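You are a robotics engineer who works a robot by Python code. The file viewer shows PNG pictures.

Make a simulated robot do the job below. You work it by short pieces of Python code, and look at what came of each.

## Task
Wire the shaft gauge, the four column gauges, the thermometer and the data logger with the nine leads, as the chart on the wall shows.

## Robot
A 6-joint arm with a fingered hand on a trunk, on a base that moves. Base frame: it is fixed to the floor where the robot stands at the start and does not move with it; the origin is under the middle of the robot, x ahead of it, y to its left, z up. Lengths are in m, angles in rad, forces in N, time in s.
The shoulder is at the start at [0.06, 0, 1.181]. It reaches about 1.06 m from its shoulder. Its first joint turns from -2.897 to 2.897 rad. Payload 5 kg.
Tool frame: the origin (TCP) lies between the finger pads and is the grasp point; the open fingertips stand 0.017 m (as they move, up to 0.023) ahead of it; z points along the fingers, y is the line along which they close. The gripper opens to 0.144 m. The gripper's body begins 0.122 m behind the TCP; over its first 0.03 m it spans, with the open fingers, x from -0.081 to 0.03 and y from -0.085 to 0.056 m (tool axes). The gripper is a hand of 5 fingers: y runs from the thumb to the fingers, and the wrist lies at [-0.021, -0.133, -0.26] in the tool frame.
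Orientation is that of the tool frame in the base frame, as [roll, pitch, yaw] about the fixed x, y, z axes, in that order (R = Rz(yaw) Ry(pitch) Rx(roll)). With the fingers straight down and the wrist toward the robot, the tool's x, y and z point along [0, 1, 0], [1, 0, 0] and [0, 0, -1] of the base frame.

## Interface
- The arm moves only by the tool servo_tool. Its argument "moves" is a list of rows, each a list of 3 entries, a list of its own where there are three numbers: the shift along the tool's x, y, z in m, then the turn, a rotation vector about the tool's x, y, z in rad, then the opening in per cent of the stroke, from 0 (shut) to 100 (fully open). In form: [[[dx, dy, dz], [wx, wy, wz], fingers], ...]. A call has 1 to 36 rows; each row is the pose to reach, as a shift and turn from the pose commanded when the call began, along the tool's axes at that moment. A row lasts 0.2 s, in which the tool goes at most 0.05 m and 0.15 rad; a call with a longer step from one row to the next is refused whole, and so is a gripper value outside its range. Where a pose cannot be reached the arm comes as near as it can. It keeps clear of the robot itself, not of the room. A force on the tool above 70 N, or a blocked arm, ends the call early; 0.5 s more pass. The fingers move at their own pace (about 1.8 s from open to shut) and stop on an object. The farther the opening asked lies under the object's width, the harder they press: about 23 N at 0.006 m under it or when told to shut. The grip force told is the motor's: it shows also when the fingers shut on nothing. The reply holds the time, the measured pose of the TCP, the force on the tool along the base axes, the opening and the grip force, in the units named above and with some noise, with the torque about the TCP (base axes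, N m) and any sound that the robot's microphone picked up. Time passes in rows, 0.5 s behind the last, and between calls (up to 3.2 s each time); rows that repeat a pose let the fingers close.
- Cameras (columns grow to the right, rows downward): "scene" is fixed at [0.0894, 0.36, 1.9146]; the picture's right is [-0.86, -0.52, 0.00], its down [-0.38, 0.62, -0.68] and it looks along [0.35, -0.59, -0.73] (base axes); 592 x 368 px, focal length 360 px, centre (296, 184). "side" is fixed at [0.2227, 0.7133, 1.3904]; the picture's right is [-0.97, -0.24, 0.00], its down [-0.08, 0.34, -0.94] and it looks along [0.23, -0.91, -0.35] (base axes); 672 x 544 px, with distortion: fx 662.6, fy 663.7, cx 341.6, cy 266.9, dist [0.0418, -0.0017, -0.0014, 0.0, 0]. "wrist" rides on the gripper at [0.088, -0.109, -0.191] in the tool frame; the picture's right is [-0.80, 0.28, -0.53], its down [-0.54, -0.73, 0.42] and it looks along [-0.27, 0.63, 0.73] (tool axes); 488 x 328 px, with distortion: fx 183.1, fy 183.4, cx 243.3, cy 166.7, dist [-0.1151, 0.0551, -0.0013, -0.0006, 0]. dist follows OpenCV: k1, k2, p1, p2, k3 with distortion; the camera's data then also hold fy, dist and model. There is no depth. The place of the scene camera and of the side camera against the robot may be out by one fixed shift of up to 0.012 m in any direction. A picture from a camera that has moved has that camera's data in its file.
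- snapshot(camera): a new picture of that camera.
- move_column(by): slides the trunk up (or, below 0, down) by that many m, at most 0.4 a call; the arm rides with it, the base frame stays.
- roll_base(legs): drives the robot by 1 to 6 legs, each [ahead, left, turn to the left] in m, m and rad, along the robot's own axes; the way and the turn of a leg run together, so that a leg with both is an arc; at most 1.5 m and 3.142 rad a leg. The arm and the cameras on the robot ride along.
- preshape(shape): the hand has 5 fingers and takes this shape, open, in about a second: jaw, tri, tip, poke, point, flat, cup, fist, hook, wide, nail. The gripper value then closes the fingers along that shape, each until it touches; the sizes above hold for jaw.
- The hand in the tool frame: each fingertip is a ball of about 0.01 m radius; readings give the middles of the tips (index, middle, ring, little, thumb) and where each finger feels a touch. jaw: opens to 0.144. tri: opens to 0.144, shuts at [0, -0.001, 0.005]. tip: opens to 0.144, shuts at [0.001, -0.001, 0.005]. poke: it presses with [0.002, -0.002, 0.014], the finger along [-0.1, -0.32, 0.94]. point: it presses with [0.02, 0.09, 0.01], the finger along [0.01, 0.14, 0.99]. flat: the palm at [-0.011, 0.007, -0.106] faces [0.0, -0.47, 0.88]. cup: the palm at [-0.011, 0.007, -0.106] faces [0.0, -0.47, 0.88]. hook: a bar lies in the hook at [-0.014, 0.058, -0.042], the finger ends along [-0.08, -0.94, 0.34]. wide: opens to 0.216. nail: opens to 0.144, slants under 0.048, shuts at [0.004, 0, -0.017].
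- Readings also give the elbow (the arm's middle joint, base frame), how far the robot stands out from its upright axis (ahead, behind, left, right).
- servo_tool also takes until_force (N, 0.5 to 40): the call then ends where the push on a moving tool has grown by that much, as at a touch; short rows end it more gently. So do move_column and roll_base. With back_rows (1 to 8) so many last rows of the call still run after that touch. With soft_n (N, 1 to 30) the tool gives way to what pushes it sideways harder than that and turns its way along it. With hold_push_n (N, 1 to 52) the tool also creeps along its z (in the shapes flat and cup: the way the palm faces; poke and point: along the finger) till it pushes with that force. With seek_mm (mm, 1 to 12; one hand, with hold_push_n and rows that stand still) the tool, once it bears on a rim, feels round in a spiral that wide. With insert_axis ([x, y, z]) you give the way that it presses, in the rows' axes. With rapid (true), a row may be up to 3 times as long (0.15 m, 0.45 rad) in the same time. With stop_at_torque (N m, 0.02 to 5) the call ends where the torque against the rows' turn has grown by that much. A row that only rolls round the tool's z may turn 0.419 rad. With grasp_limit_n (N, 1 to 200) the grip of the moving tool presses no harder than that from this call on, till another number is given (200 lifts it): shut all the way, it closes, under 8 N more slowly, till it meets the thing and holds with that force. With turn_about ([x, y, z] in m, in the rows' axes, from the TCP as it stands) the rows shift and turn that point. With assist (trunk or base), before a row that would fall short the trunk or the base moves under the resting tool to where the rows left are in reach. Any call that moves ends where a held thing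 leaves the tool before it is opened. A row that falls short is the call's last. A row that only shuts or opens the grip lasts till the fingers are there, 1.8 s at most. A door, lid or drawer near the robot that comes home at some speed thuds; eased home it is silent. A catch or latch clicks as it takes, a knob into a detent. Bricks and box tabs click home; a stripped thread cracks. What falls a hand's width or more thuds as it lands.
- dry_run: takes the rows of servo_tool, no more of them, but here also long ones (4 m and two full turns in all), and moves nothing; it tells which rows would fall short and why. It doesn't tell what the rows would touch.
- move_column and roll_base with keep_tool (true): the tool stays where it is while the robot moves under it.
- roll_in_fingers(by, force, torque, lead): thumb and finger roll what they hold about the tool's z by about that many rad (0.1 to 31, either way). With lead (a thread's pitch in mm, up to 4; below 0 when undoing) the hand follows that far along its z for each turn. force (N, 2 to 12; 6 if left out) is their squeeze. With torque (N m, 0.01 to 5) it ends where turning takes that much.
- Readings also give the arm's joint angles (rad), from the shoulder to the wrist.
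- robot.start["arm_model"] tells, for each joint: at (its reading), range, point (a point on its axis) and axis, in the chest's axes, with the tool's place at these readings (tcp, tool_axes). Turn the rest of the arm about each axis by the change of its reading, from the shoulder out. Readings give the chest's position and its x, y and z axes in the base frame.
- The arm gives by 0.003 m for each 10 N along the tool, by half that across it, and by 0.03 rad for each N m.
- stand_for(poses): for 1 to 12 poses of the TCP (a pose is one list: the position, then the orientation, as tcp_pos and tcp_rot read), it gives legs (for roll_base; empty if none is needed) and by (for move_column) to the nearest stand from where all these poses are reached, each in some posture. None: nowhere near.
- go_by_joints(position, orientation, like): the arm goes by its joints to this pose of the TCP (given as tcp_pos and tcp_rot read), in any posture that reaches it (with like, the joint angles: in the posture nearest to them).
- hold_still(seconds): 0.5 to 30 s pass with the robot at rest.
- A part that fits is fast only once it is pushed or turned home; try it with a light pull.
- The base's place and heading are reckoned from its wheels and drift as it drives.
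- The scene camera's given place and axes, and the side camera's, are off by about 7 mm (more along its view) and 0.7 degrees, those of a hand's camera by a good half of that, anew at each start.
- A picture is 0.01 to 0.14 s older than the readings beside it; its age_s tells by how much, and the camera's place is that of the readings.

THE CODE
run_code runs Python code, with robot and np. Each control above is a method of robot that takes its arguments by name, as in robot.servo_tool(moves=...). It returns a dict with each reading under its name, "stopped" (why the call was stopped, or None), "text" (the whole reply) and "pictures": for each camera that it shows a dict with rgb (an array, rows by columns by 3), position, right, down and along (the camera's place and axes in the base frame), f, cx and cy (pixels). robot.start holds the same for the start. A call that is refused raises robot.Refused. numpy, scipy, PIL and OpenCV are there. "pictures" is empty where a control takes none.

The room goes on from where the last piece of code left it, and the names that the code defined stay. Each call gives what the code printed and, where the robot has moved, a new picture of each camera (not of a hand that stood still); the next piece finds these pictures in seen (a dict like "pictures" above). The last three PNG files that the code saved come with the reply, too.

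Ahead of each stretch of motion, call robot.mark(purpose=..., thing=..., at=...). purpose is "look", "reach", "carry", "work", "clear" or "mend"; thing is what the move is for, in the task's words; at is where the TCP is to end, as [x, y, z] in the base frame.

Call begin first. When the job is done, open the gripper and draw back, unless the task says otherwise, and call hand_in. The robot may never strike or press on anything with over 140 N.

Request:
begin()

```text
The code runs in /workdir/runs/start0.
time: 0.0
tcp_pos: [-0.1927, -0.5468, 1.1803]
tcp_rot: [-3.139, 0.001, 1.565]
force: [-0.5, 0.2, -0.3]
torque: [0.0, -0.02, -0.02]
opening: 0.1437
finger_force: 0.0
shape: jaw
fingertips: [[0.0086, 0.0808, 0.0047], [-0.0162, 0.0817, 0.0059], [-0.0386, 0.0827, 0.0007], [-0.0609, 0.0805, -0.0262], [-0.0006, -0.0832, 0.0029]]
joint angles: [2.168, 0.757, 0.0, 0.829, -0.38, 2.433, -3.009]
elbow: [-0.0916, -0.2269, 1.4109]
trunk travel left (down, up): [-0.59, 0.0]
robot x, y, heading: [-0.0017, -0.0009, 0.003]
stands out: [0.319, 0.393, 0.319, 0.635]
chest position: [-0.0011, -0.0019, 1.1811]
chest axes: [[1.0, 0.0, 0.0014], [0.0, 1.0, 0.0013], [-0.0014, -0.0013, 1.0]]
at 0 s; pictures: scene, wrist, side
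```

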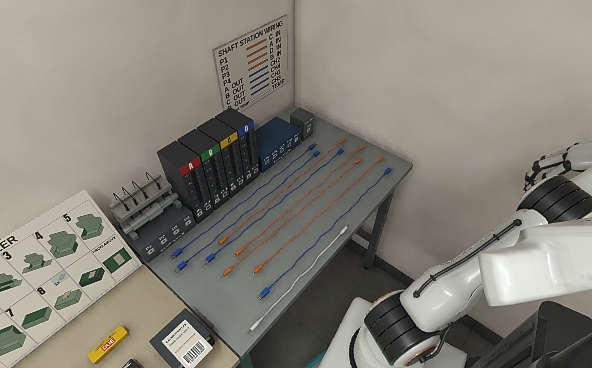

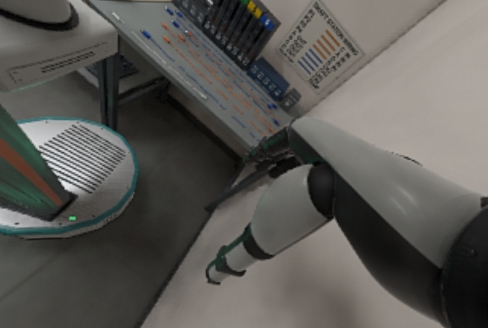

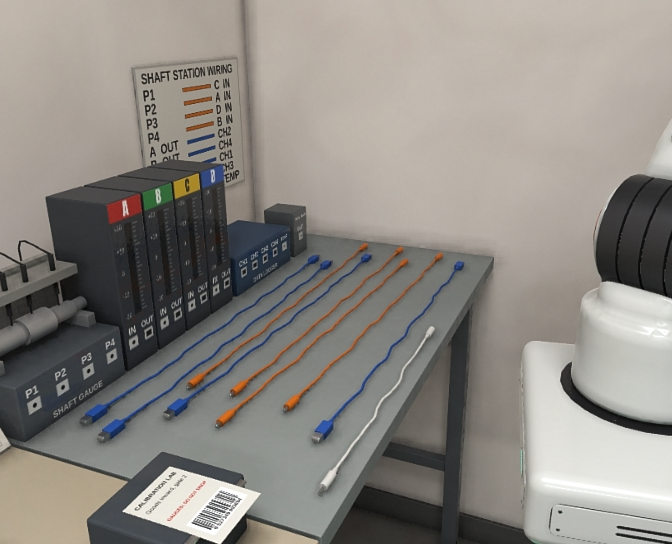

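```python
from PIL import Image
import cv2, json
print(robot.start.keys())
print(robot.start['text'])
print(json.dumps(robot.start['arm_model'],default=lambda o:o.tolist()))
P=robot.start['pictures']
for k,v in P.items():
    print(k,{a:b for a,b in v.items() if a!='rgb'})
def crop(img,x0,y0,x1,y1,s,name):
    im=Image.fromarray(img[y0:y1,x0:x1]).resize((int((x1-x0)*s),int((y1-y0)*s)),Image.BICUBIC); im.save(name)
crop(P['scene']['rgb'],100,0,420,350,4,'a.png')
crop(P['side']['rgb'],0,40,340,460,3.2,'b.png')
crop(P['scene']['rgb'],200,5,310,125,9,'c.png')
```

```text
dict_keys(['stopped', 'text', 'time', 'tcp_pos', 'tcp_rot', 'force', 'torque', 'opening', 'finger_force', 'shape', 'fingertips', 'joint angles', 'elbow', 'trunk travel left (down, up)', 'robot x, y, heading', 'stands out', 'chest position', 'chest axes', 'pictures', 'arm_model'])
time: 0.0
tcp_pos: [-0.1927, -0.5468, 1.1803]
tcp_rot: [-3.139, 0.001, 1.565]
force: [-0.5, 0.2, -0.3]
torque: [0.0, -0.02, -0.02]
opening: 0.1437
finger_force: 0.0
shape: jaw
fingertips: [[0.0086, 0.0808, 0.0047], [-0.0162, 0.0817, 0.0059], [-0.0386, 0.0827, 0.0007], [-0.0609, 0.0805, -0.0262], [-0.0006, -0.0832, 0.0029]]
joint angles: [2.168, 0.757, 0.0, 0.829, -0.38, 2.433, -3.009]
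elbow: [-0.0916, -0.2269, 1.4109]
trunk travel left (down, up): [-0.59, 0.0]
robot x, y, heading: [-0.0017, -0.0009, 0.003]
stands out: [0.319, 0.393, 0.319, 0.635]
chest position: [-0.0011, -0.0019, 1.1811]
chest axes: [[1.0, 0.0, 0.0014], [0.0, 1.0, 0.0013], [-0.0014, -0.0013, 1.0]]
{"at": [2.16718, 0.75747, 0.0, 0.82955, -0.38048, 2.43351, -3.00842], "range": [[-2.86234, 2.86234], [-1.46608, 2.05949], [0.0, 0.0], [0.03491, 2.56563], [-2.86234, 2.86234], [-2.86234, 2.86234], [-3.00197, 3.00197]], "point": [[0.0614, 0.0013, -0.1715], [0.0617, 0.0016, 0.0002], [0.0208, -0.0587, 0.0774], [-0.0905, -0.2228, 0.2308], [-0.1645, -0.3319, 0.268], [-0.3212, -0.5627, 0.264], [-0.2793, -0.5631, 0.2079]], "axis": [[-0.0014, -0.0013, -1.0], [0.8274, -0.5616, -0.0004], [0.0, 0.0, 0.0], [0.8274, -0.5616, -0.0004], [-0.5616, -0.8273, -0.0145], [0.3868, -0.8614, -0.3291], [0.598, -0.0059, -0.8014]], "slides": [false, false, false, false, false, false, false], "tcp": [-0.189, -0.5429, 0.0031], "tool_axes": [[0.0052, 1.0, -0.0034], [1.0, -0.0052, -0.0047], [-0.0047, -0.0034, -1.0]]}
scene {'position': array([0.0894, 0.36  , 1.9146]), 'right': array([-0.8554, -0.518 ,  0.    ]), 'down': array([-0.3777,  0.6238, -0.6843]), 'along': array([ 0.3544, -0.5853, -0.7292]), 'f': 360.5, 'cx': 296.0, 'cy': 184.0, 'age_s': 0.055}
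wrist {'position': array([-0.2993, -0.4596,  1.3732]), 'right': array([ 0.2798, -0.7978,  0.5342]), 'down': array([-0.7293, -0.5385, -0.4221]), 'along': array([ 0.6243, -0.2714, -0.7325]), 'f': 183.1, 'cx': 243.3, 'cy': 166.7, 'fy': 183.4, 'dist': array([-0.1151,  0.0551, -0.0013, -0.0006,  0.    ]), 'model': 'radial', 'age_s': 0.035}
side {'position': array([0.2227, 0.7133, 1.3904]), 'right': array([-0.9707, -0.2403,  0.    ]), 'down': array([-0.0834,  0.337 , -0.9378]), 'along': array([ 0.2254, -0.9103, -0.3472]), 'f': 662.6, 'cx': 341.6, 'cy': 266.9, 'fy': 663.7, 'dist': array([ 0.0418, -0.0017, -0.0014,  0.    ,  0.    ]), 'model': 'radial', 'age_s': 0.076}
at 0 s; pictures: a.png, b.png, c.png
```

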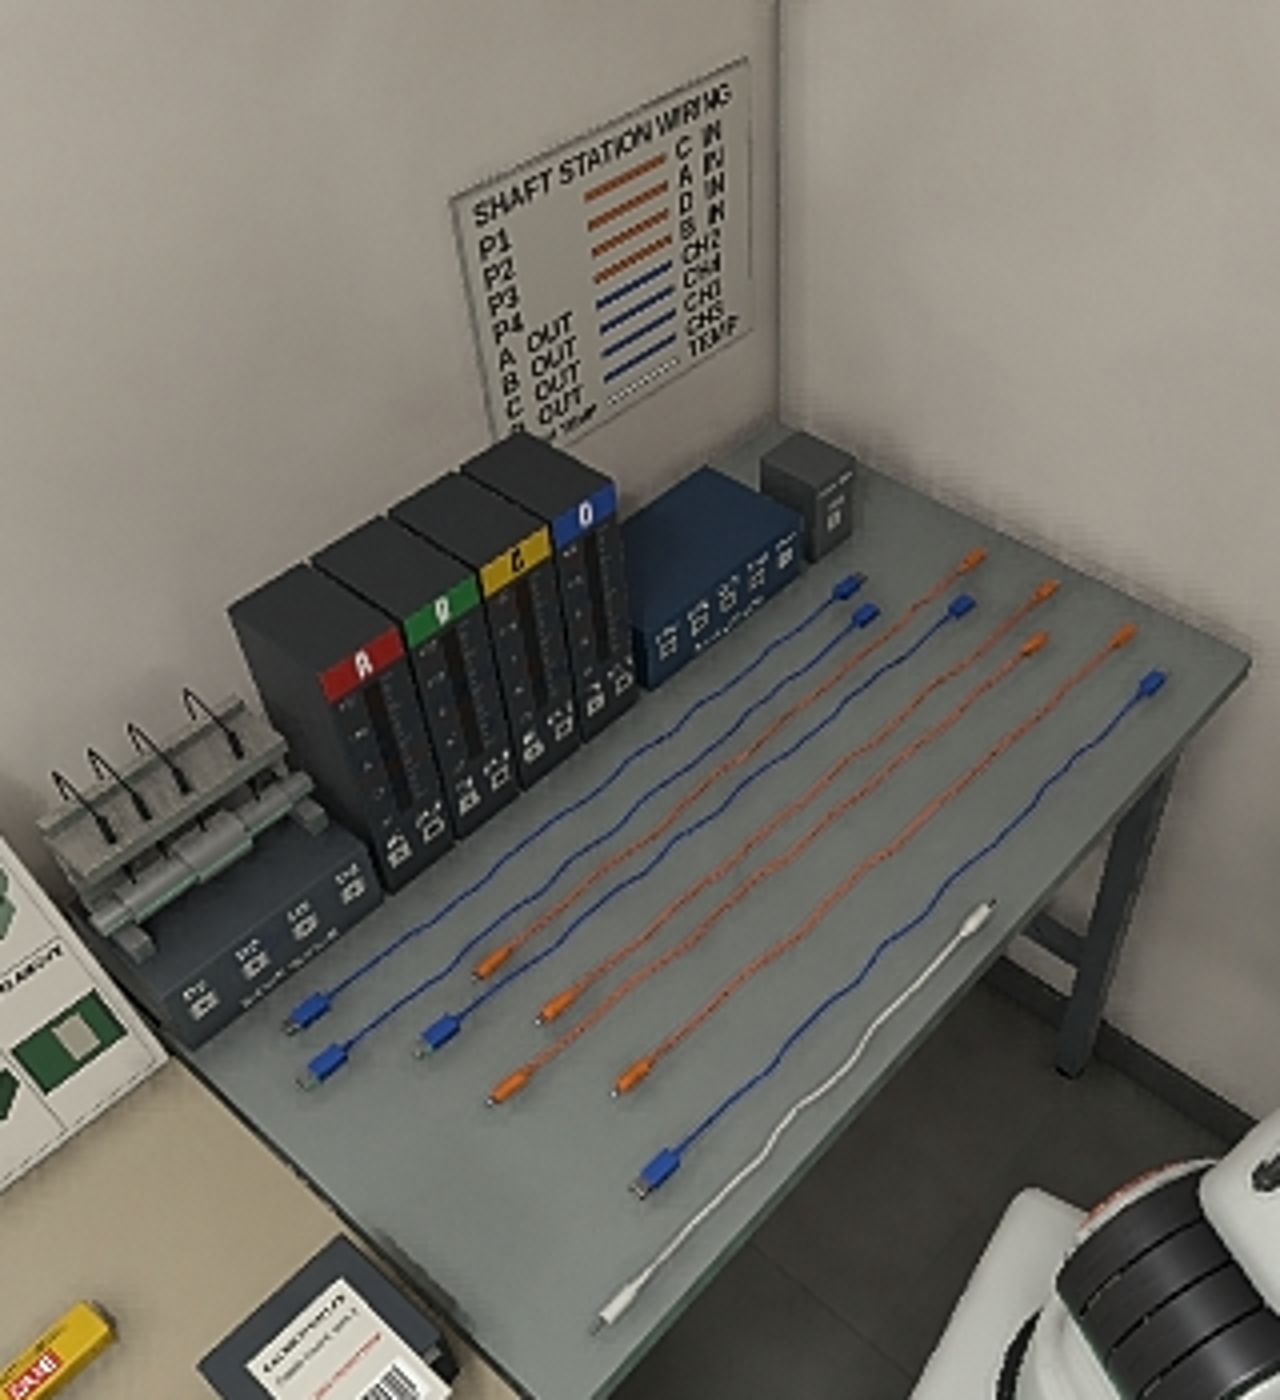

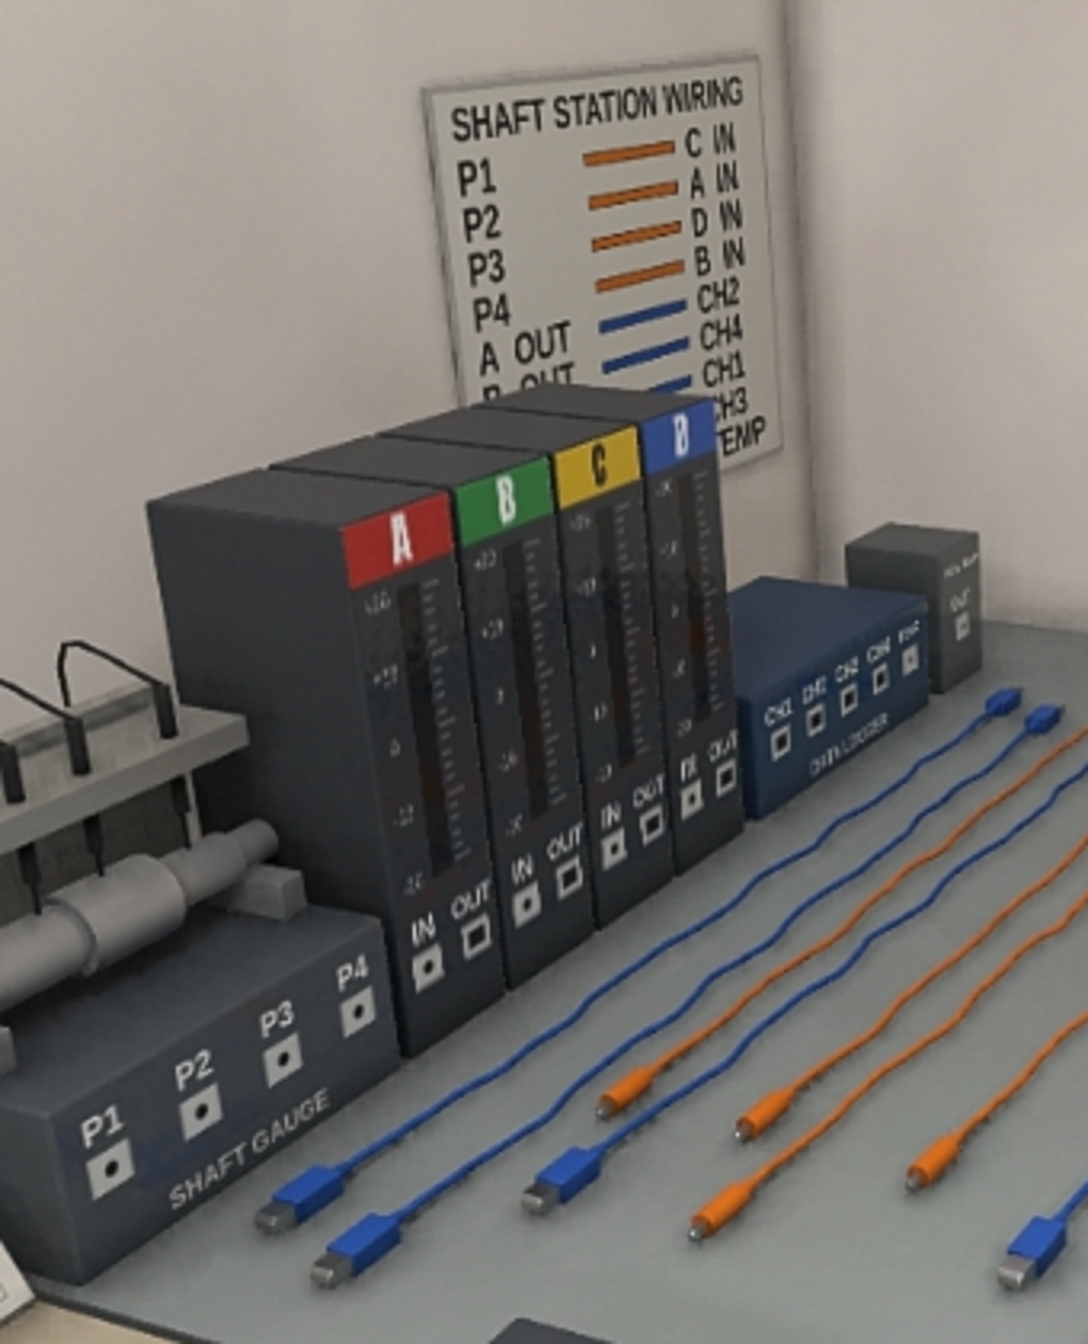

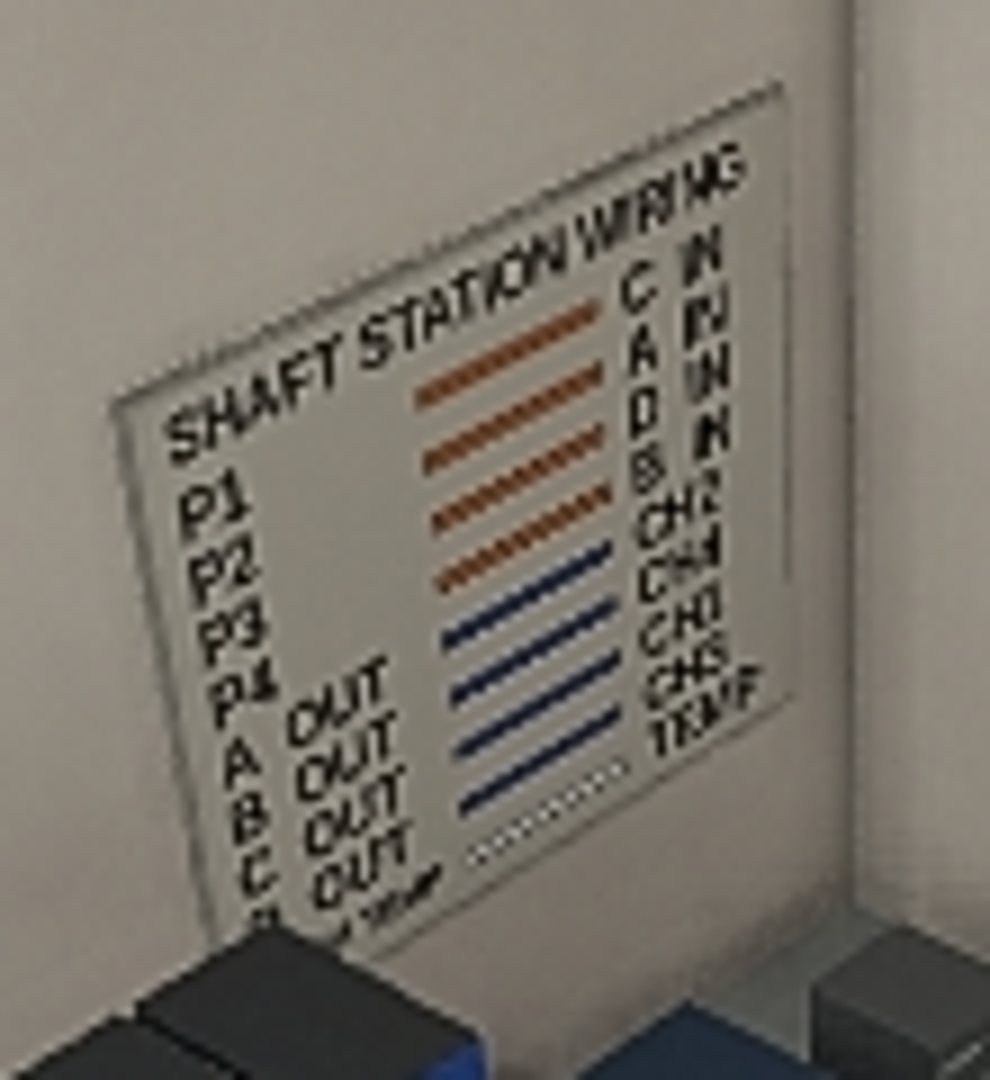

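```python
import time
def snap(cam,n=1):
    acc=None
    for i in range(n):
        r=robot.snapshot(camera=cam)
        p=r['pictures'][cam]
        acc=p['rgb'].astype(np.float32) if acc is None else acc+p['rgb']
    q=dict(p); q['rgb']=np.clip(acc/n+0.5,0,255).astype(np.uint8); q['f32']=acc/n
    q['r']={k:v for k,v in r.items() if k!='pictures'}
    return q
t=time.time()
S0=snap('scene',8); D0=snap('side',8); W0=snap('wrist',4)
print(time.time()-t)
print(S0['r']['text'])
def gcrop(img,x0,y0,x1,y1,s,name,step=10,pts=None,gain=1.0):
    from PIL import ImageDraw
    a=img[y0:y1,x0:x1]
    if gain!=1: a=np.clip(a.astype(float)*gain,0,255).astype(np.uint8)
    im=Image.fromarray(a).resize((int((x1-x0)*s),int((y1-y0)*s)),Image.BICUBIC)
    d=ImageDraw.Draw(im)
    if step:
      for x in range((x0//step+1)*step,x1,step):
        X=(x-x0+0.5)*s; d.line([X,0,X,8],fill=(255,255,0)); d.text((X+2,8),str(x),fill=(255,255,0))
      for y in range((y0//step+1)*step,y1,step):
        Y=(y-y0+0.5)*s; d.line([0,Y,8,Y],fill=(255,255,0)); d.text((10,Y-5),str(y),fill=(255,255,0))
    if pts is not None:
        for p in pts:
            X=(p[0]-x0+0.5)*s;Y=(p[1]-y0+0.5)*s
            d.line([X-4,Y,X+4,Y],fill=(255,0,0));d.line([X,Y-4,X,Y+4],fill=(255,0,0))
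    im.save(name)
gcrop(D0['rgb'],0,290,220,460,6,'a.png')
gcrop(D0['rgb'],190,190,480,320,5,'b.png')
gcrop(S0['rgb'],120,90,330,280,6,'c.png')
```

```text
12.017938613891602
taken
at 0 s; pictures: a.png, b.png, c.png
```

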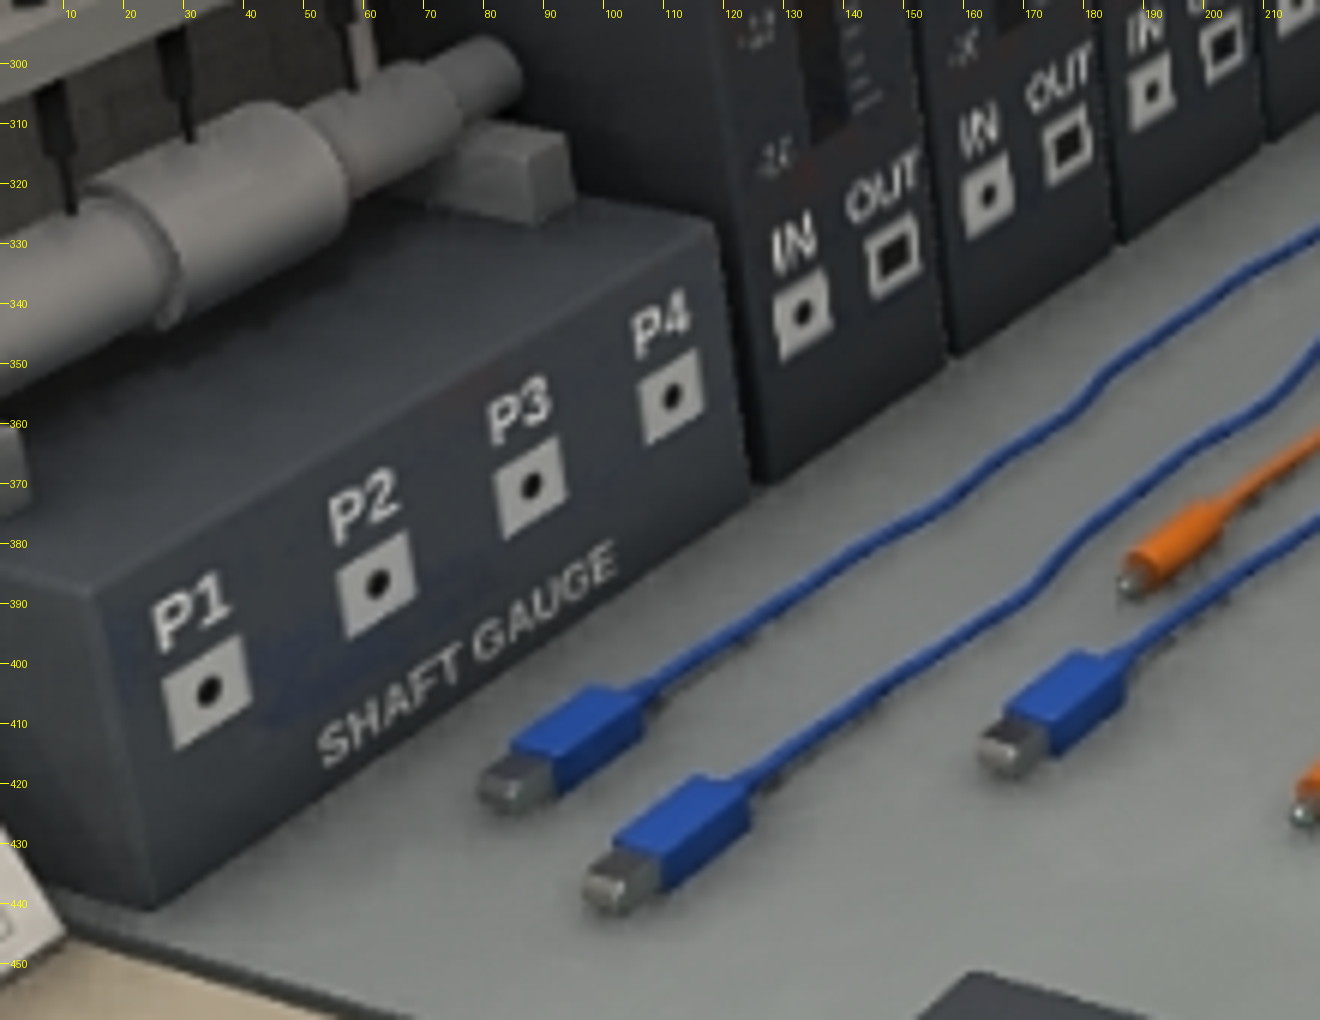

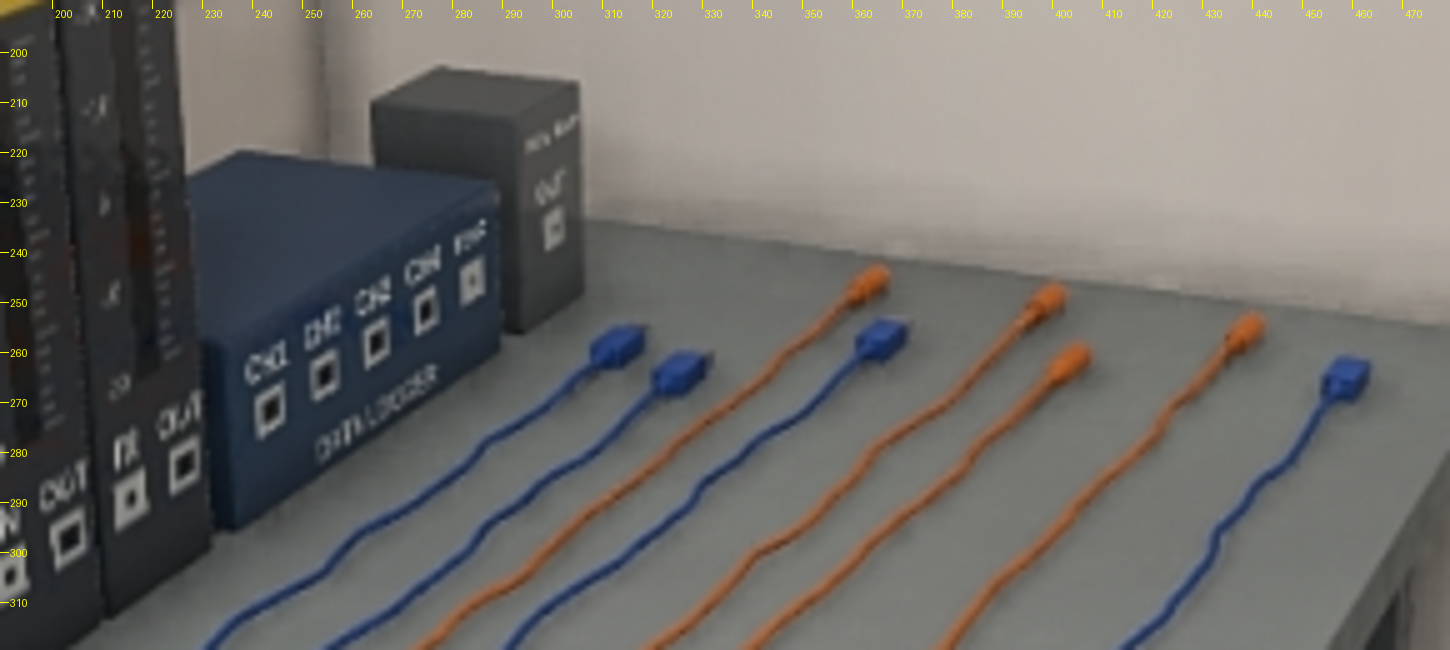

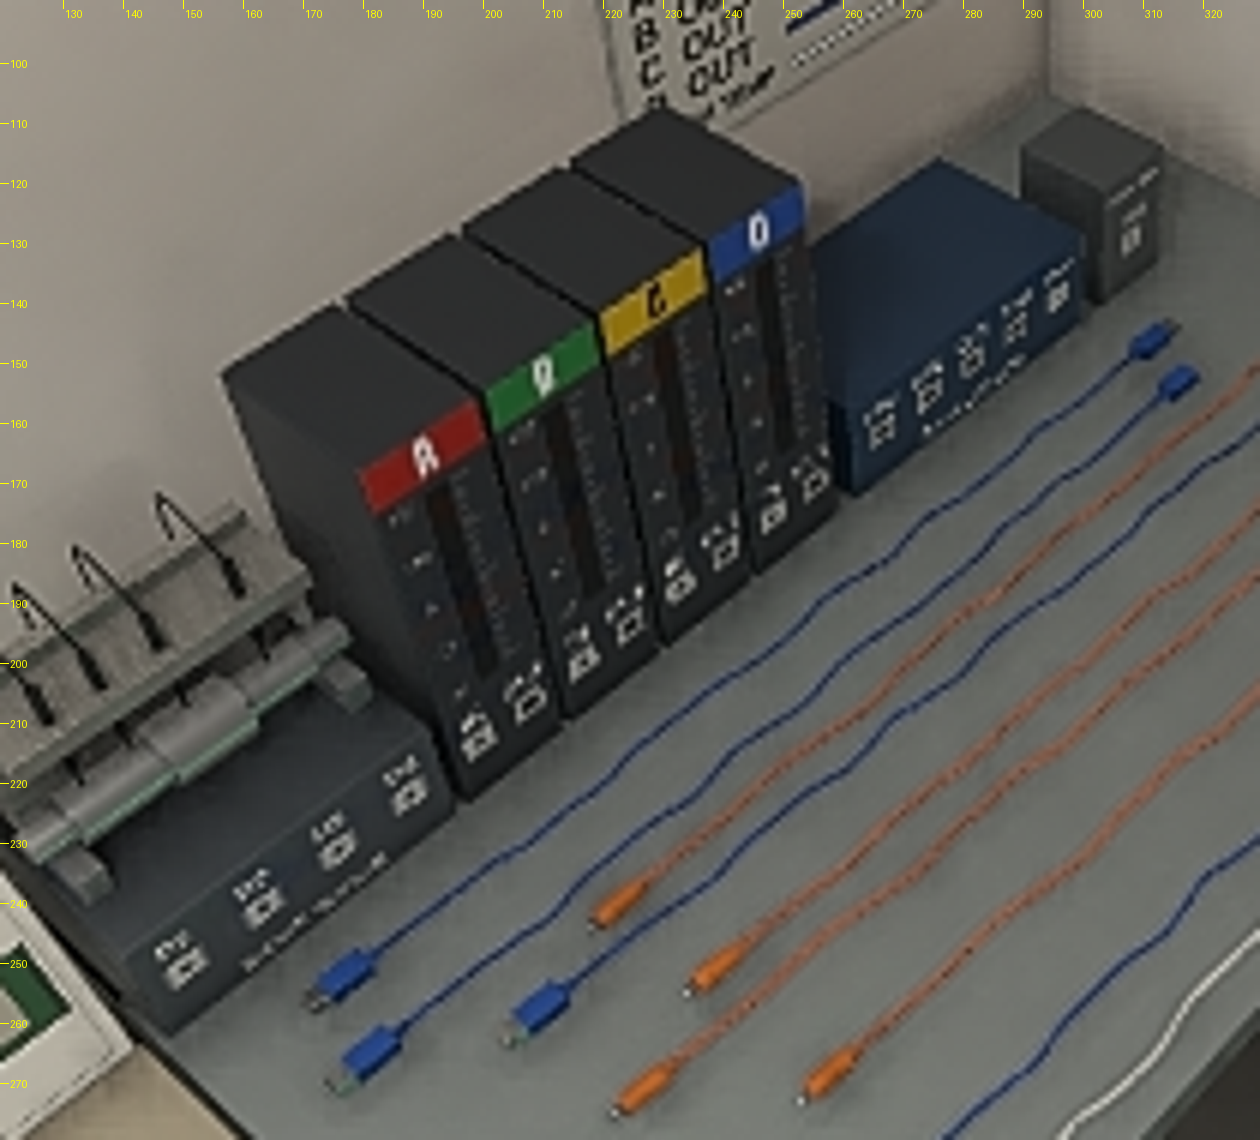

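```python
from scipy.spatial.transform import Rotation as Rot
from scipy.optimize import least_squares
np.set_printoptions(precision=4,suppress=True,linewidth=160)
def camR(c):
    M=np.array([c['right'],c['down'],c['along']],float).T
    u,s,vt=np.linalg.svd(M); return u@vt
def camK(c): return np.array([[c['f'],0,c['cx']],[0,c.get('fy',c['f']),c['cy']],[0,0,1.]])
def camD(c): return np.array(c.get('dist',np.zeros(5)),float)
def proj(c,X):
    X=np.atleast_2d(X).astype(float); Y=(X-c['position'])@camR(c)
    x=Y[:,0]/Y[:,2];y=Y[:,1]/Y[:,2];k1,k2,p1,p2,k3=camD(c);r2=x*x+y*y
    g=1+k1*r2+k2*r2*r2+k3*r2**3
    xd=x*g+2*p1*x*y+p2*(r2+2*x*x); yd=y*g+p1*(r2+2*y*y)+2*p2*x*y
    K=camK(c); return np.stack([K[0,0]*xd+K[0,2],K[1,1]*yd+K[1,2]],1)
def ray(c,uv):
    p=cv2.undistortPointsIter(np.array(uv,float).reshape(-1,1,2),camK(c),camD(c),None,None,(cv2.TERM_CRITERIA_COUNT|cv2.TERM_CRITERIA_EPS,100,1e-10)).reshape(-1,2)
    d=np.c_[p,np.ones(len(p))]@camR(c).T
    d/=np.linalg.norm(d,axis=1)[:,None]
    return d[0] if np.ndim(uv)==1 else d
def tri(obs):
    A=np.zeros((3,3));b=np.zeros(3)
    for c,uv in obs:
        d=ray(c,uv);M=np.eye(3)-np.outer(d,d);A+=M;b+=M@c['position']
    X=np.linalg.solve(A,b)
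    return X,[ (proj(c,X)[0]-uv).round(1) for c,uv in obs]
def onplane(c,uv,n,d0):
    d=ray(c,uv);n=np.array(n,float);t=(d0-n@c['position'])/(d@n);return c['position']+np.multiply.outer(t,d) if np.ndim(t)==0 else c['position']+t[:,None]*d
def A(x,y,x0,y0,s): return np.array([x0+x/s-0.5,y0+y/s-0.5])
sd={'P1':A(208,691,0,290,6),'P2':A(377,584,0,290,6),'P3':A(531,486,0,290,6),'P4':A(672,397,0,290,6),
'AI':A(803,314,0,290,6),'AO':A(893,256,0,290,6),'BI':A(988,196,0,290,6),'BO':A(1067,145,0,290,6),'CI':A(1151,92,0,290,6),'CO':A(68,538,190,190,5),
'DI':A(131,499,190,190,5),'DO':A(184,464,190,190,5),'CH1':A(269,412,190,190,5),'CH2':A(324,376,190,190,5),'CH3':A(376,343,190,190,5),'CH4':A(426,311,190,190,5),'TEMP':A(473,280,190,190,5),'RT':A(554,230,190,190,5)}
sc={'P1':(186,969),'P2':(264,908),'P3':(338,850),'P4':(409,795),'AI':(480,742),'AO':(531,704),'BI':(584,663),'BO':(630,626),'CI':(681,587),'CO':(726,552),'DI':(774,517),'DO':(815,483),'CH1':(882,430),'CH2':(928,393),'CH3':(972,360),'CH4':(1016,327),'TEMP':(1058,296),'RT':(1131,240)}
sc={k:A(*v,120,90,6) for k,v in sc.items()}
SK={}
for k in sd:
    X,e=tri([(S0,sc[k]),(D0,sd[k])]);SK[k]=X;print(k,X,e)
for nm,a,b in [('gauge bl',(165,1036),(155,910)),('gauge br',(455,808),(750,497)),('b1 plug',(345,976),(575,735)),('b2',(372,1050),(680,830)),('b3',(541,1005),(1065,700)),('o1',(620,903),(1172,541))]:
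    print(nm,tri([(S0,A(*a,120,90,6)),(D0,A(*b,0,290,6))]))
```

```text
P1 [0.825  0.0504 0.9018] [array([2.3, 0.8]), array([-5.8, -1.8])]
P2 [ 0.8182 -0.0005  0.9011] [array([2.2, 0.9]), array([-5.4, -1.8])]
P3 [ 0.8109 -0.0509  0.901 ] [array([2.2, 0.9]), array([-5.2, -1.8])]
P4 [ 0.8032 -0.1011  0.9011] [array([2.1, 0.9]), array([-5. , -1.8])]
AI [ 0.7951 -0.1526  0.9007] [array([2. , 0.9]), array([-4.5, -1.7])]
AO [ 0.7891 -0.1908  0.9006] [array([1.8, 0.8]), array([-4.1, -1.5])]
BI [ 0.7822 -0.2325  0.901 ] [array([1.8, 0.9]), array([-4. , -1.5])]
BO [ 0.7771 -0.271   0.9009] [array([1.8, 0.9]), array([-4. , -1.5])]
CI [ 0.7707 -0.314   0.9006] [array([1.8, 0.9]), array([-3.8, -1.5])]
CO [ 0.7654 -0.3536  0.9003] [array([1.7, 0.9]), array([-3.6, -1.4])]
DI [ 0.7579 -0.3951  0.9005] [array([1.6, 0.8]), array([-3.3, -1.3])]
DO [ 0.7529 -0.4347  0.9005] [array([1.6, 0.9]), array([-3.4, -1.4])]
CH1 [ 0.7437 -0.5008  0.8997] [array([1.7, 0.9]), array([-3.5, -1.4])]
CH2 [ 0.7375 -0.5484  0.8995] [array([1.7, 1. ]), array([-3.5, -1.4])]
CH3 [ 0.7299 -0.5928  0.8999] [array([1.7, 0.9]), array([-3.4, -1.4])]
CH4 [ 0.7224 -0.639   0.9   ] [array([1.6, 0.9]), array([-3.2, -1.3])]
TEMP [ 0.7142 -0.6829  0.9012] [array([1.5, 0.9]), array([-3. , -1.2])]
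RT [ 0.7009 -0.7668  0.901 ] [array([1.5, 0.9]), array([-3. , -1.2])]
gauge bl (array([0.8306, 0.0741, 0.8596]), [array([3. , 1.1]), array([-7.6, -2.3])])
gauge br (array([ 0.803 , -0.1281,  0.8572]), [array([2.2, 1. ]), array([-5.2, -1.9])])
b1 plug (array([ 0.7726, -0.0038,  0.8641]), [array([2.1, 0.9]), array([-5.2, -1.7])])
b2 (array([0.7279, 0.023 , 0.8619]), [array([2. , 0.9]), array([-5.1, -1.7])])
b3 (array([ 0.6663, -0.0463,  0.8633]), [array([1.9, 1. ]), array([-4.7, -1.7])])
o1 (array([ 0.6734, -0.1226,  0.8631]), [array([1.5, 0.8]), array([-3.6, -1.3])])
at 0 s; pictures: none, as the robot has not moved
```

```python
gcrop(D0['rgb'],170,310,470,510,4.5,'a.png')
gcrop(S0['rgb'],220,120,430,345,5.5,'b.png')
def ortho(c,z,xr,yr,res,name=None,Rb=np.eye(3),ob=np.zeros(3)):
    from PIL import ImageDraw
    xs=np.arange(xr[1],xr[0],-res); ys=np.arange(yr[1],yr[0],-res)
    X,Y=np.meshgrid(xs,ys,indexing='ij')
    Pp=np.c_[X.ravel(),Y.ravel(),np.full(X.size,z)]@Rb.T+ob
    uv=proj(c,Pp).astype(np.float32).reshape(X.shape+(2,))
    im=cv2.remap(c['rgb'],uv[...,0],uv[...,1],cv2.INTER_CUBIC)
    if name:
        I=Image.fromarray(im);d=ImageDraw.Draw(I)
        st=0.05 if (yr[1]-yr[0])>0.3 else 0.01
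        for x in np.arange(np.ceil(xr[0]/st)*st,xr[1],st):
            r=(xr[1]-x)/res;d.line([0,r,10,r],fill=(255,255,0));d.text((12,r-5),'%.2f'%x,fill=(255,255,0))
        for y in np.arange(np.ceil(yr[0]/st)*st,yr[1],st):
            r=(yr[1]-y)/res;d.line([r,0,r,10],fill=(255,255,0));d.text((r+2,10),'%.2f'%y,fill=(255,255,0))
        I.save(name)
    return im
ortho(S0,0.858,(0.1,1.05),(-1.0,0.4),0.001,'c.png');
```

```text
at 0 s; pictures: a.png, b.png, c.png
```

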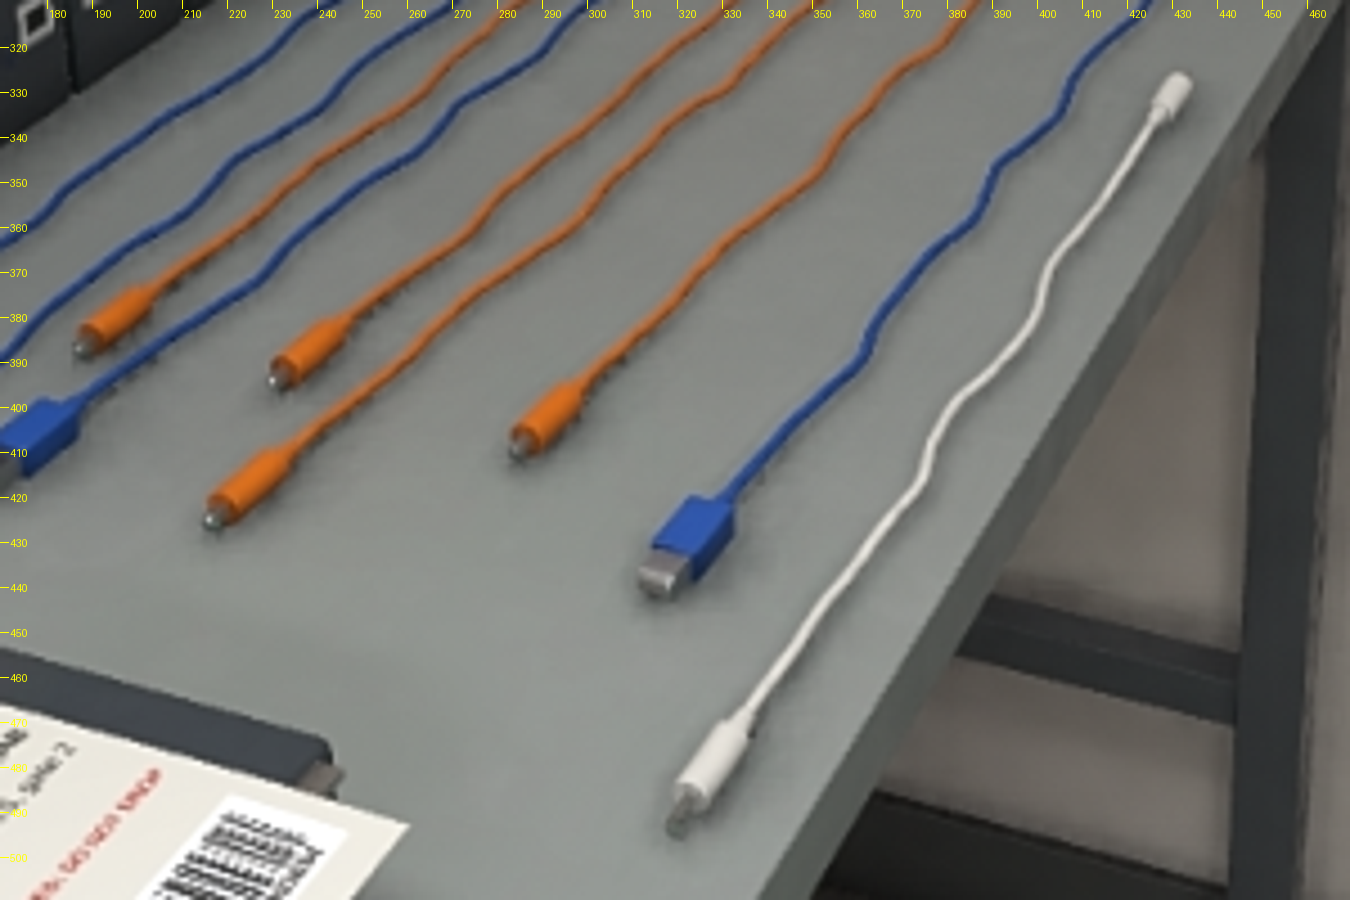

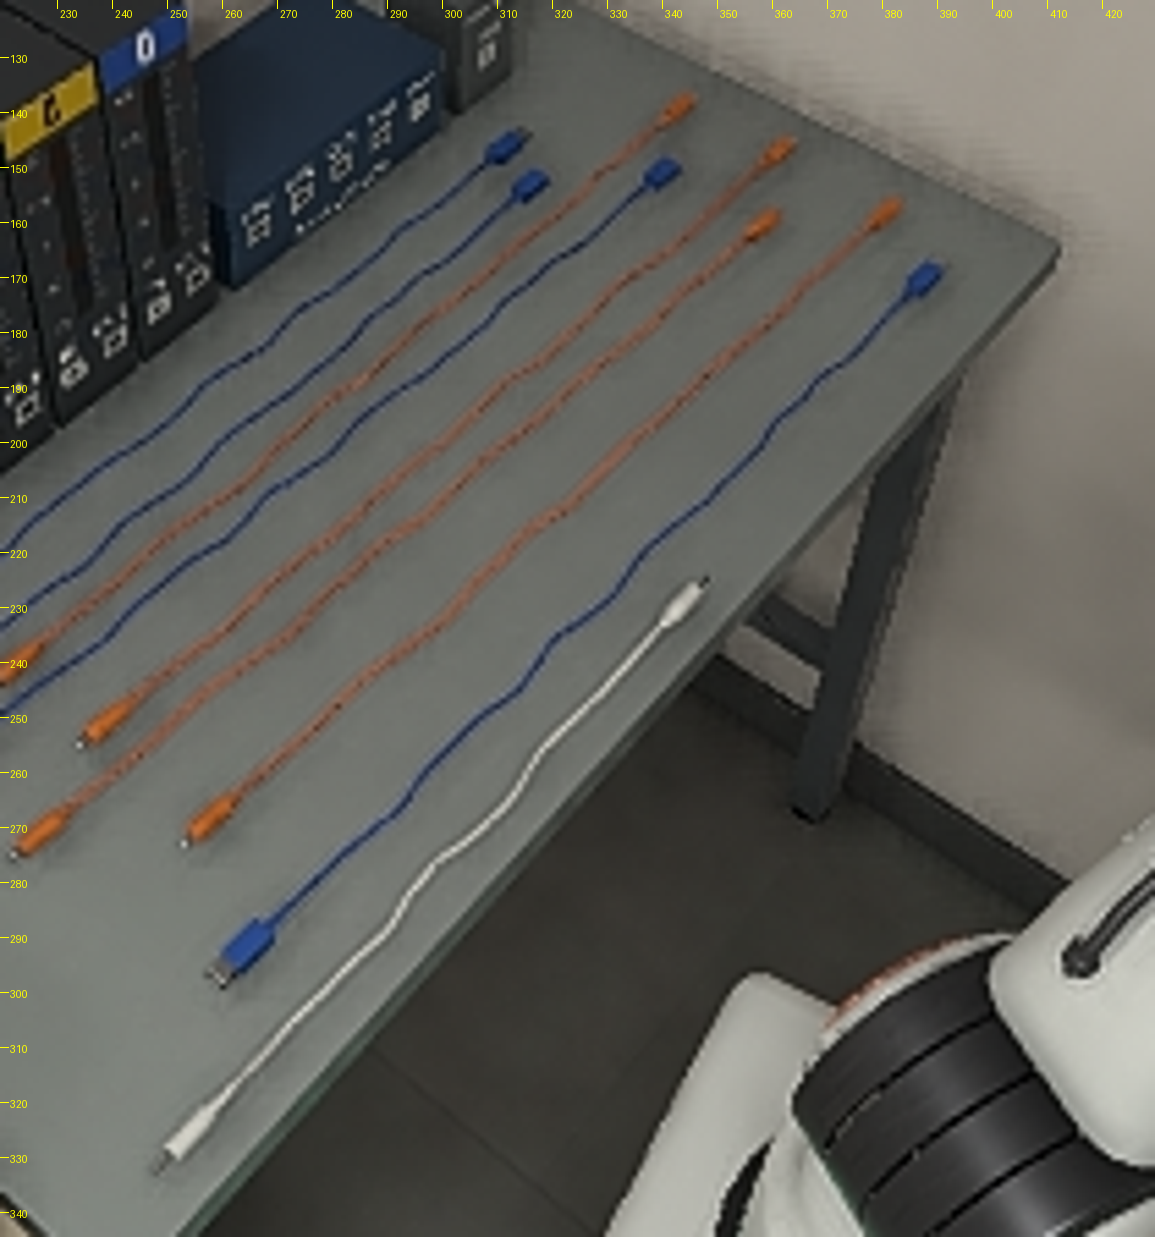

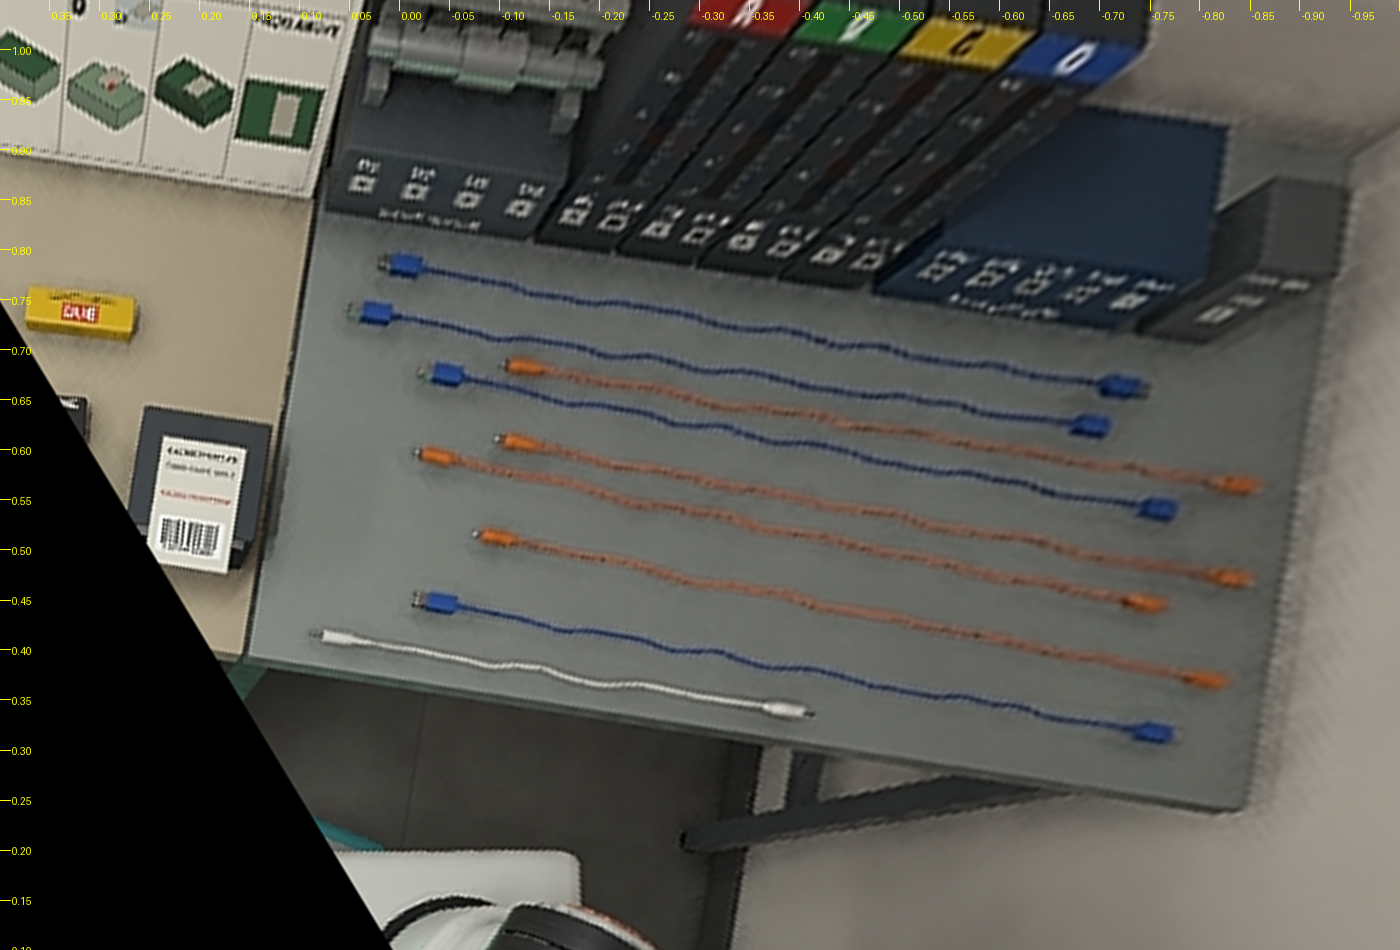

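```python
AM=robot.start['arm_model']
q_at=np.array(AM['at']);JP=np.array(AM['point']);JA=np.array(AM['axis'],float);JR=np.array(AM['range'])
for i in range(7):
    if i!=2: JA[i]/=np.linalg.norm(JA[i])
def orth(M):
    u,s,vt=np.linalg.svd(M);return u@vt
T0R=orth(np.array(AM['tool_axes']).T);T0p=np.array(AM['tcp'])
def rv(v):
    t=np.linalg.norm(v)
    if t<1e-12: return np.eye(3)
    k=np.asarray(v)/t;K=np.array([[0,-k[2],k[1]],[k[2],0,-k[0]],[-k[1],k[0],0]])
    return np.eye(3)+np.sin(t)*K+(1-np.cos(t))*K@K
def lg(R): return Rot.from_matrix(R).as_rotvec()
JI=[0,1,3,4,5,6]
def fk(q,full=False):
    R=np.eye(3);t=np.zeros(3);pts=[];axs=[]
    for i in JI:
        pts.append(R@JP[i]+t);axs.append(R@JA[i])
        Ri=rv(JA[i]*(q[i]-q_at[i]));ti=JP[i]-Ri@JP[i]
        t=R@ti+t;R=R@Ri
    p=R@T0p+t;RR=R@T0R
    return (p,RR,np.array(pts),np.array(axs)) if full else (p,RR)
def jac(p,pts,axs): return np.vstack([np.cross(axs,p-pts).T,axs.T])
def ik(p,R,q0,it=60,clip=True):
    q=np.array(q0,float)
    for k in range(it):
        pp,RR,pts,axs=fk(q,True)
        e=np.r_[p-pp,0.3*lg(R@RR.T)]
        if np.linalg.norm(e)<1e-5: break
        J=jac(pp,pts,axs);J[3:]*=0.3
        dq=J.T@np.linalg.solve(J@J.T+(1e-5+0.02*(e@e))*np.eye(6),e)
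        m=np.abs(dq).max()
        if m>0.4: dq*=0.4/m
        q[JI]+=dq
        if clip: q=np.clip(q,JR[:,0],JR[:,1])
    return q,np.linalg.norm(e)
def ikall(p,R,n=25,seed=0):
    rng=np.random.default_rng(seed);out=[]
    for k in range(n):
        q0=rng.uniform(JR[:,0],JR[:,1]);q0[0]=-np.arctan2(p[1],p[0]-0.06);q0[1]=0.7;q0[3]=1.2
        q,e=ik(p,R,q0)
        if e<1e-4 and not any(np.abs(q-o).max()<0.02 for o in out): out.append(q)
    return out
p,R,pts,axs=fk(q_at,True)
print('joint pts in tool',(pts-p)@R,'axes',axs@R)
# bench frame
yaw=np.arctan2(*(SK['P1']-SK['RT'])[[1,0]])-np.pi/2
RB=rv([0,0,yaw]);OB=np.r_[SK['P1'][:2],0.857];print(np.degrees(yaw))
def B(X): return (np.asarray(X)-OB)@RB
def Wd(X): return np.asarray(X)@RB.T+OB
for k in SK: print(k,B(SK[k]))
for nm,a,b in [('colA top front left',(179.3,167.5),(107,204.5)),('colA top back left',(156,151.5),(46,196.5)),('colD top front right',(253,120),(222.5,164.5)),('logger top front right',(299.3,128.5),(289,226.3)),('logger top back right',(275.5,115.5),(237.5,219.5)),('thermo top front right',(312.7,114),(305,205.8)),('thermo top front left',(303,120.5),(292,213.3)),('gauge top front left',(140,246),(14.5,387.5)),('table corner',(411.5,163.5),(493.5,256.5)),('chart tr',(286.3,14.3),(237,57)),('chart tl',(212,49.5),(132,67.5))]:
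    X,e=tri([(S0,np.array(a)),(D0,np.array(b))]);print(nm,B(X),e)
print('shoulder',B([0.06,0,1.181]))
gcrop(S0['rgb'],280,100,592,368,4,'a.png',step=20)
gcrop(W0['rgb'],0,0,488,328,2.7,'b.png',step=20,gain=1.5)
```

```text
joint pts in tool [[ 0.5461  0.2484  0.1716]
 [ 0.5458  0.2479 -0.0001]
 [ 0.3198  0.0958 -0.2292]
 [ 0.2102  0.0222 -0.2657]
 [-0.0214 -0.1333 -0.2602]
 [-0.0214 -0.0912 -0.2043]] axes [[ 0.0021  0.0033  1.    ]
 [-0.5573  0.8303 -0.0016]
 [-0.5573  0.8303 -0.0016]
 [-0.8301 -0.5572  0.0199]
 [-0.8583  0.3928  0.3302]
 [-0.0001  0.6018  0.7986]]
-8.630850582363022
P1 [0.     0.     0.0448]
P2 [ 0.0009 -0.0514  0.0441]
P3 [ 0.0013 -0.1023  0.044 ]
P4 [ 0.0012 -0.1531  0.0441]
AI [ 0.0009 -0.2052  0.0437]
AO [ 0.0007 -0.2439  0.0436]
BI [ 0.0002 -0.2861  0.044 ]
BO [ 0.0009 -0.325   0.0439]
CI [ 0.0011 -0.3684  0.0436]
CO [ 0.0018 -0.4084  0.0433]
DI [ 0.0005 -0.4505  0.0435]
DO [ 0.0016 -0.4905  0.0435]
CH1 [ 0.0023 -0.5572  0.0427]
CH2 [ 0.0034 -0.6052  0.0425]
CH3 [ 0.0025 -0.6502  0.0429]
CH4 [ 0.002 -0.697  0.043]
TEMP [ 0.0005 -0.7416  0.0442]
RT [-0.     -0.8266  0.044 ]
colA top front left [ 0.0066 -0.1903  0.2784] [array([2.7, 1.1]), array([-5.6, -2.5])]
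colA top back left [ 0.1224 -0.1883  0.2797] [array([2.7, 1.1]), array([-5.8, -2.6])]
colD top front right [ 0.0032 -0.5075  0.2787] [array([1.7, 0.9]), array([-3.4, -1.5])]
logger top front right [ 0.0007 -0.767   0.0845] [array([1.8, 1. ]), array([-3.5, -1.4])]
logger top back right [ 0.1428 -0.7716  0.084 ] [array([1.7, 1. ]), array([-3.4, -1.4])]
thermo top front right [ 0.0001 -0.8569  0.1113] [array([1.5, 0.9]), array([-2.9, -1.2])]
thermo top front left [ 0.0065 -0.7977  0.1071] [array([1.6, 0.9]), array([-3.1, -1.3])]
gauge top front left [0.0137 0.0158 0.0779] [array([3.1, 1.1]), array([-7.7, -2.5])]
table corner [-0.4474 -0.9676  0.0033] [array([1.5, 1. ]), array([-3., -1.])]
chart tr [ 0.229  -0.9552  0.4488] [array([1.7, 1. ]), array([-3. , -1.5])]
chart tl [ 0.2338 -0.5581  0.4465] [array([2.3, 1.2]), array([-4.1, -2.2])]
shoulder [-0.7487 -0.1647  0.324 ]
at 0 s; pictures: a.png, b.png
```

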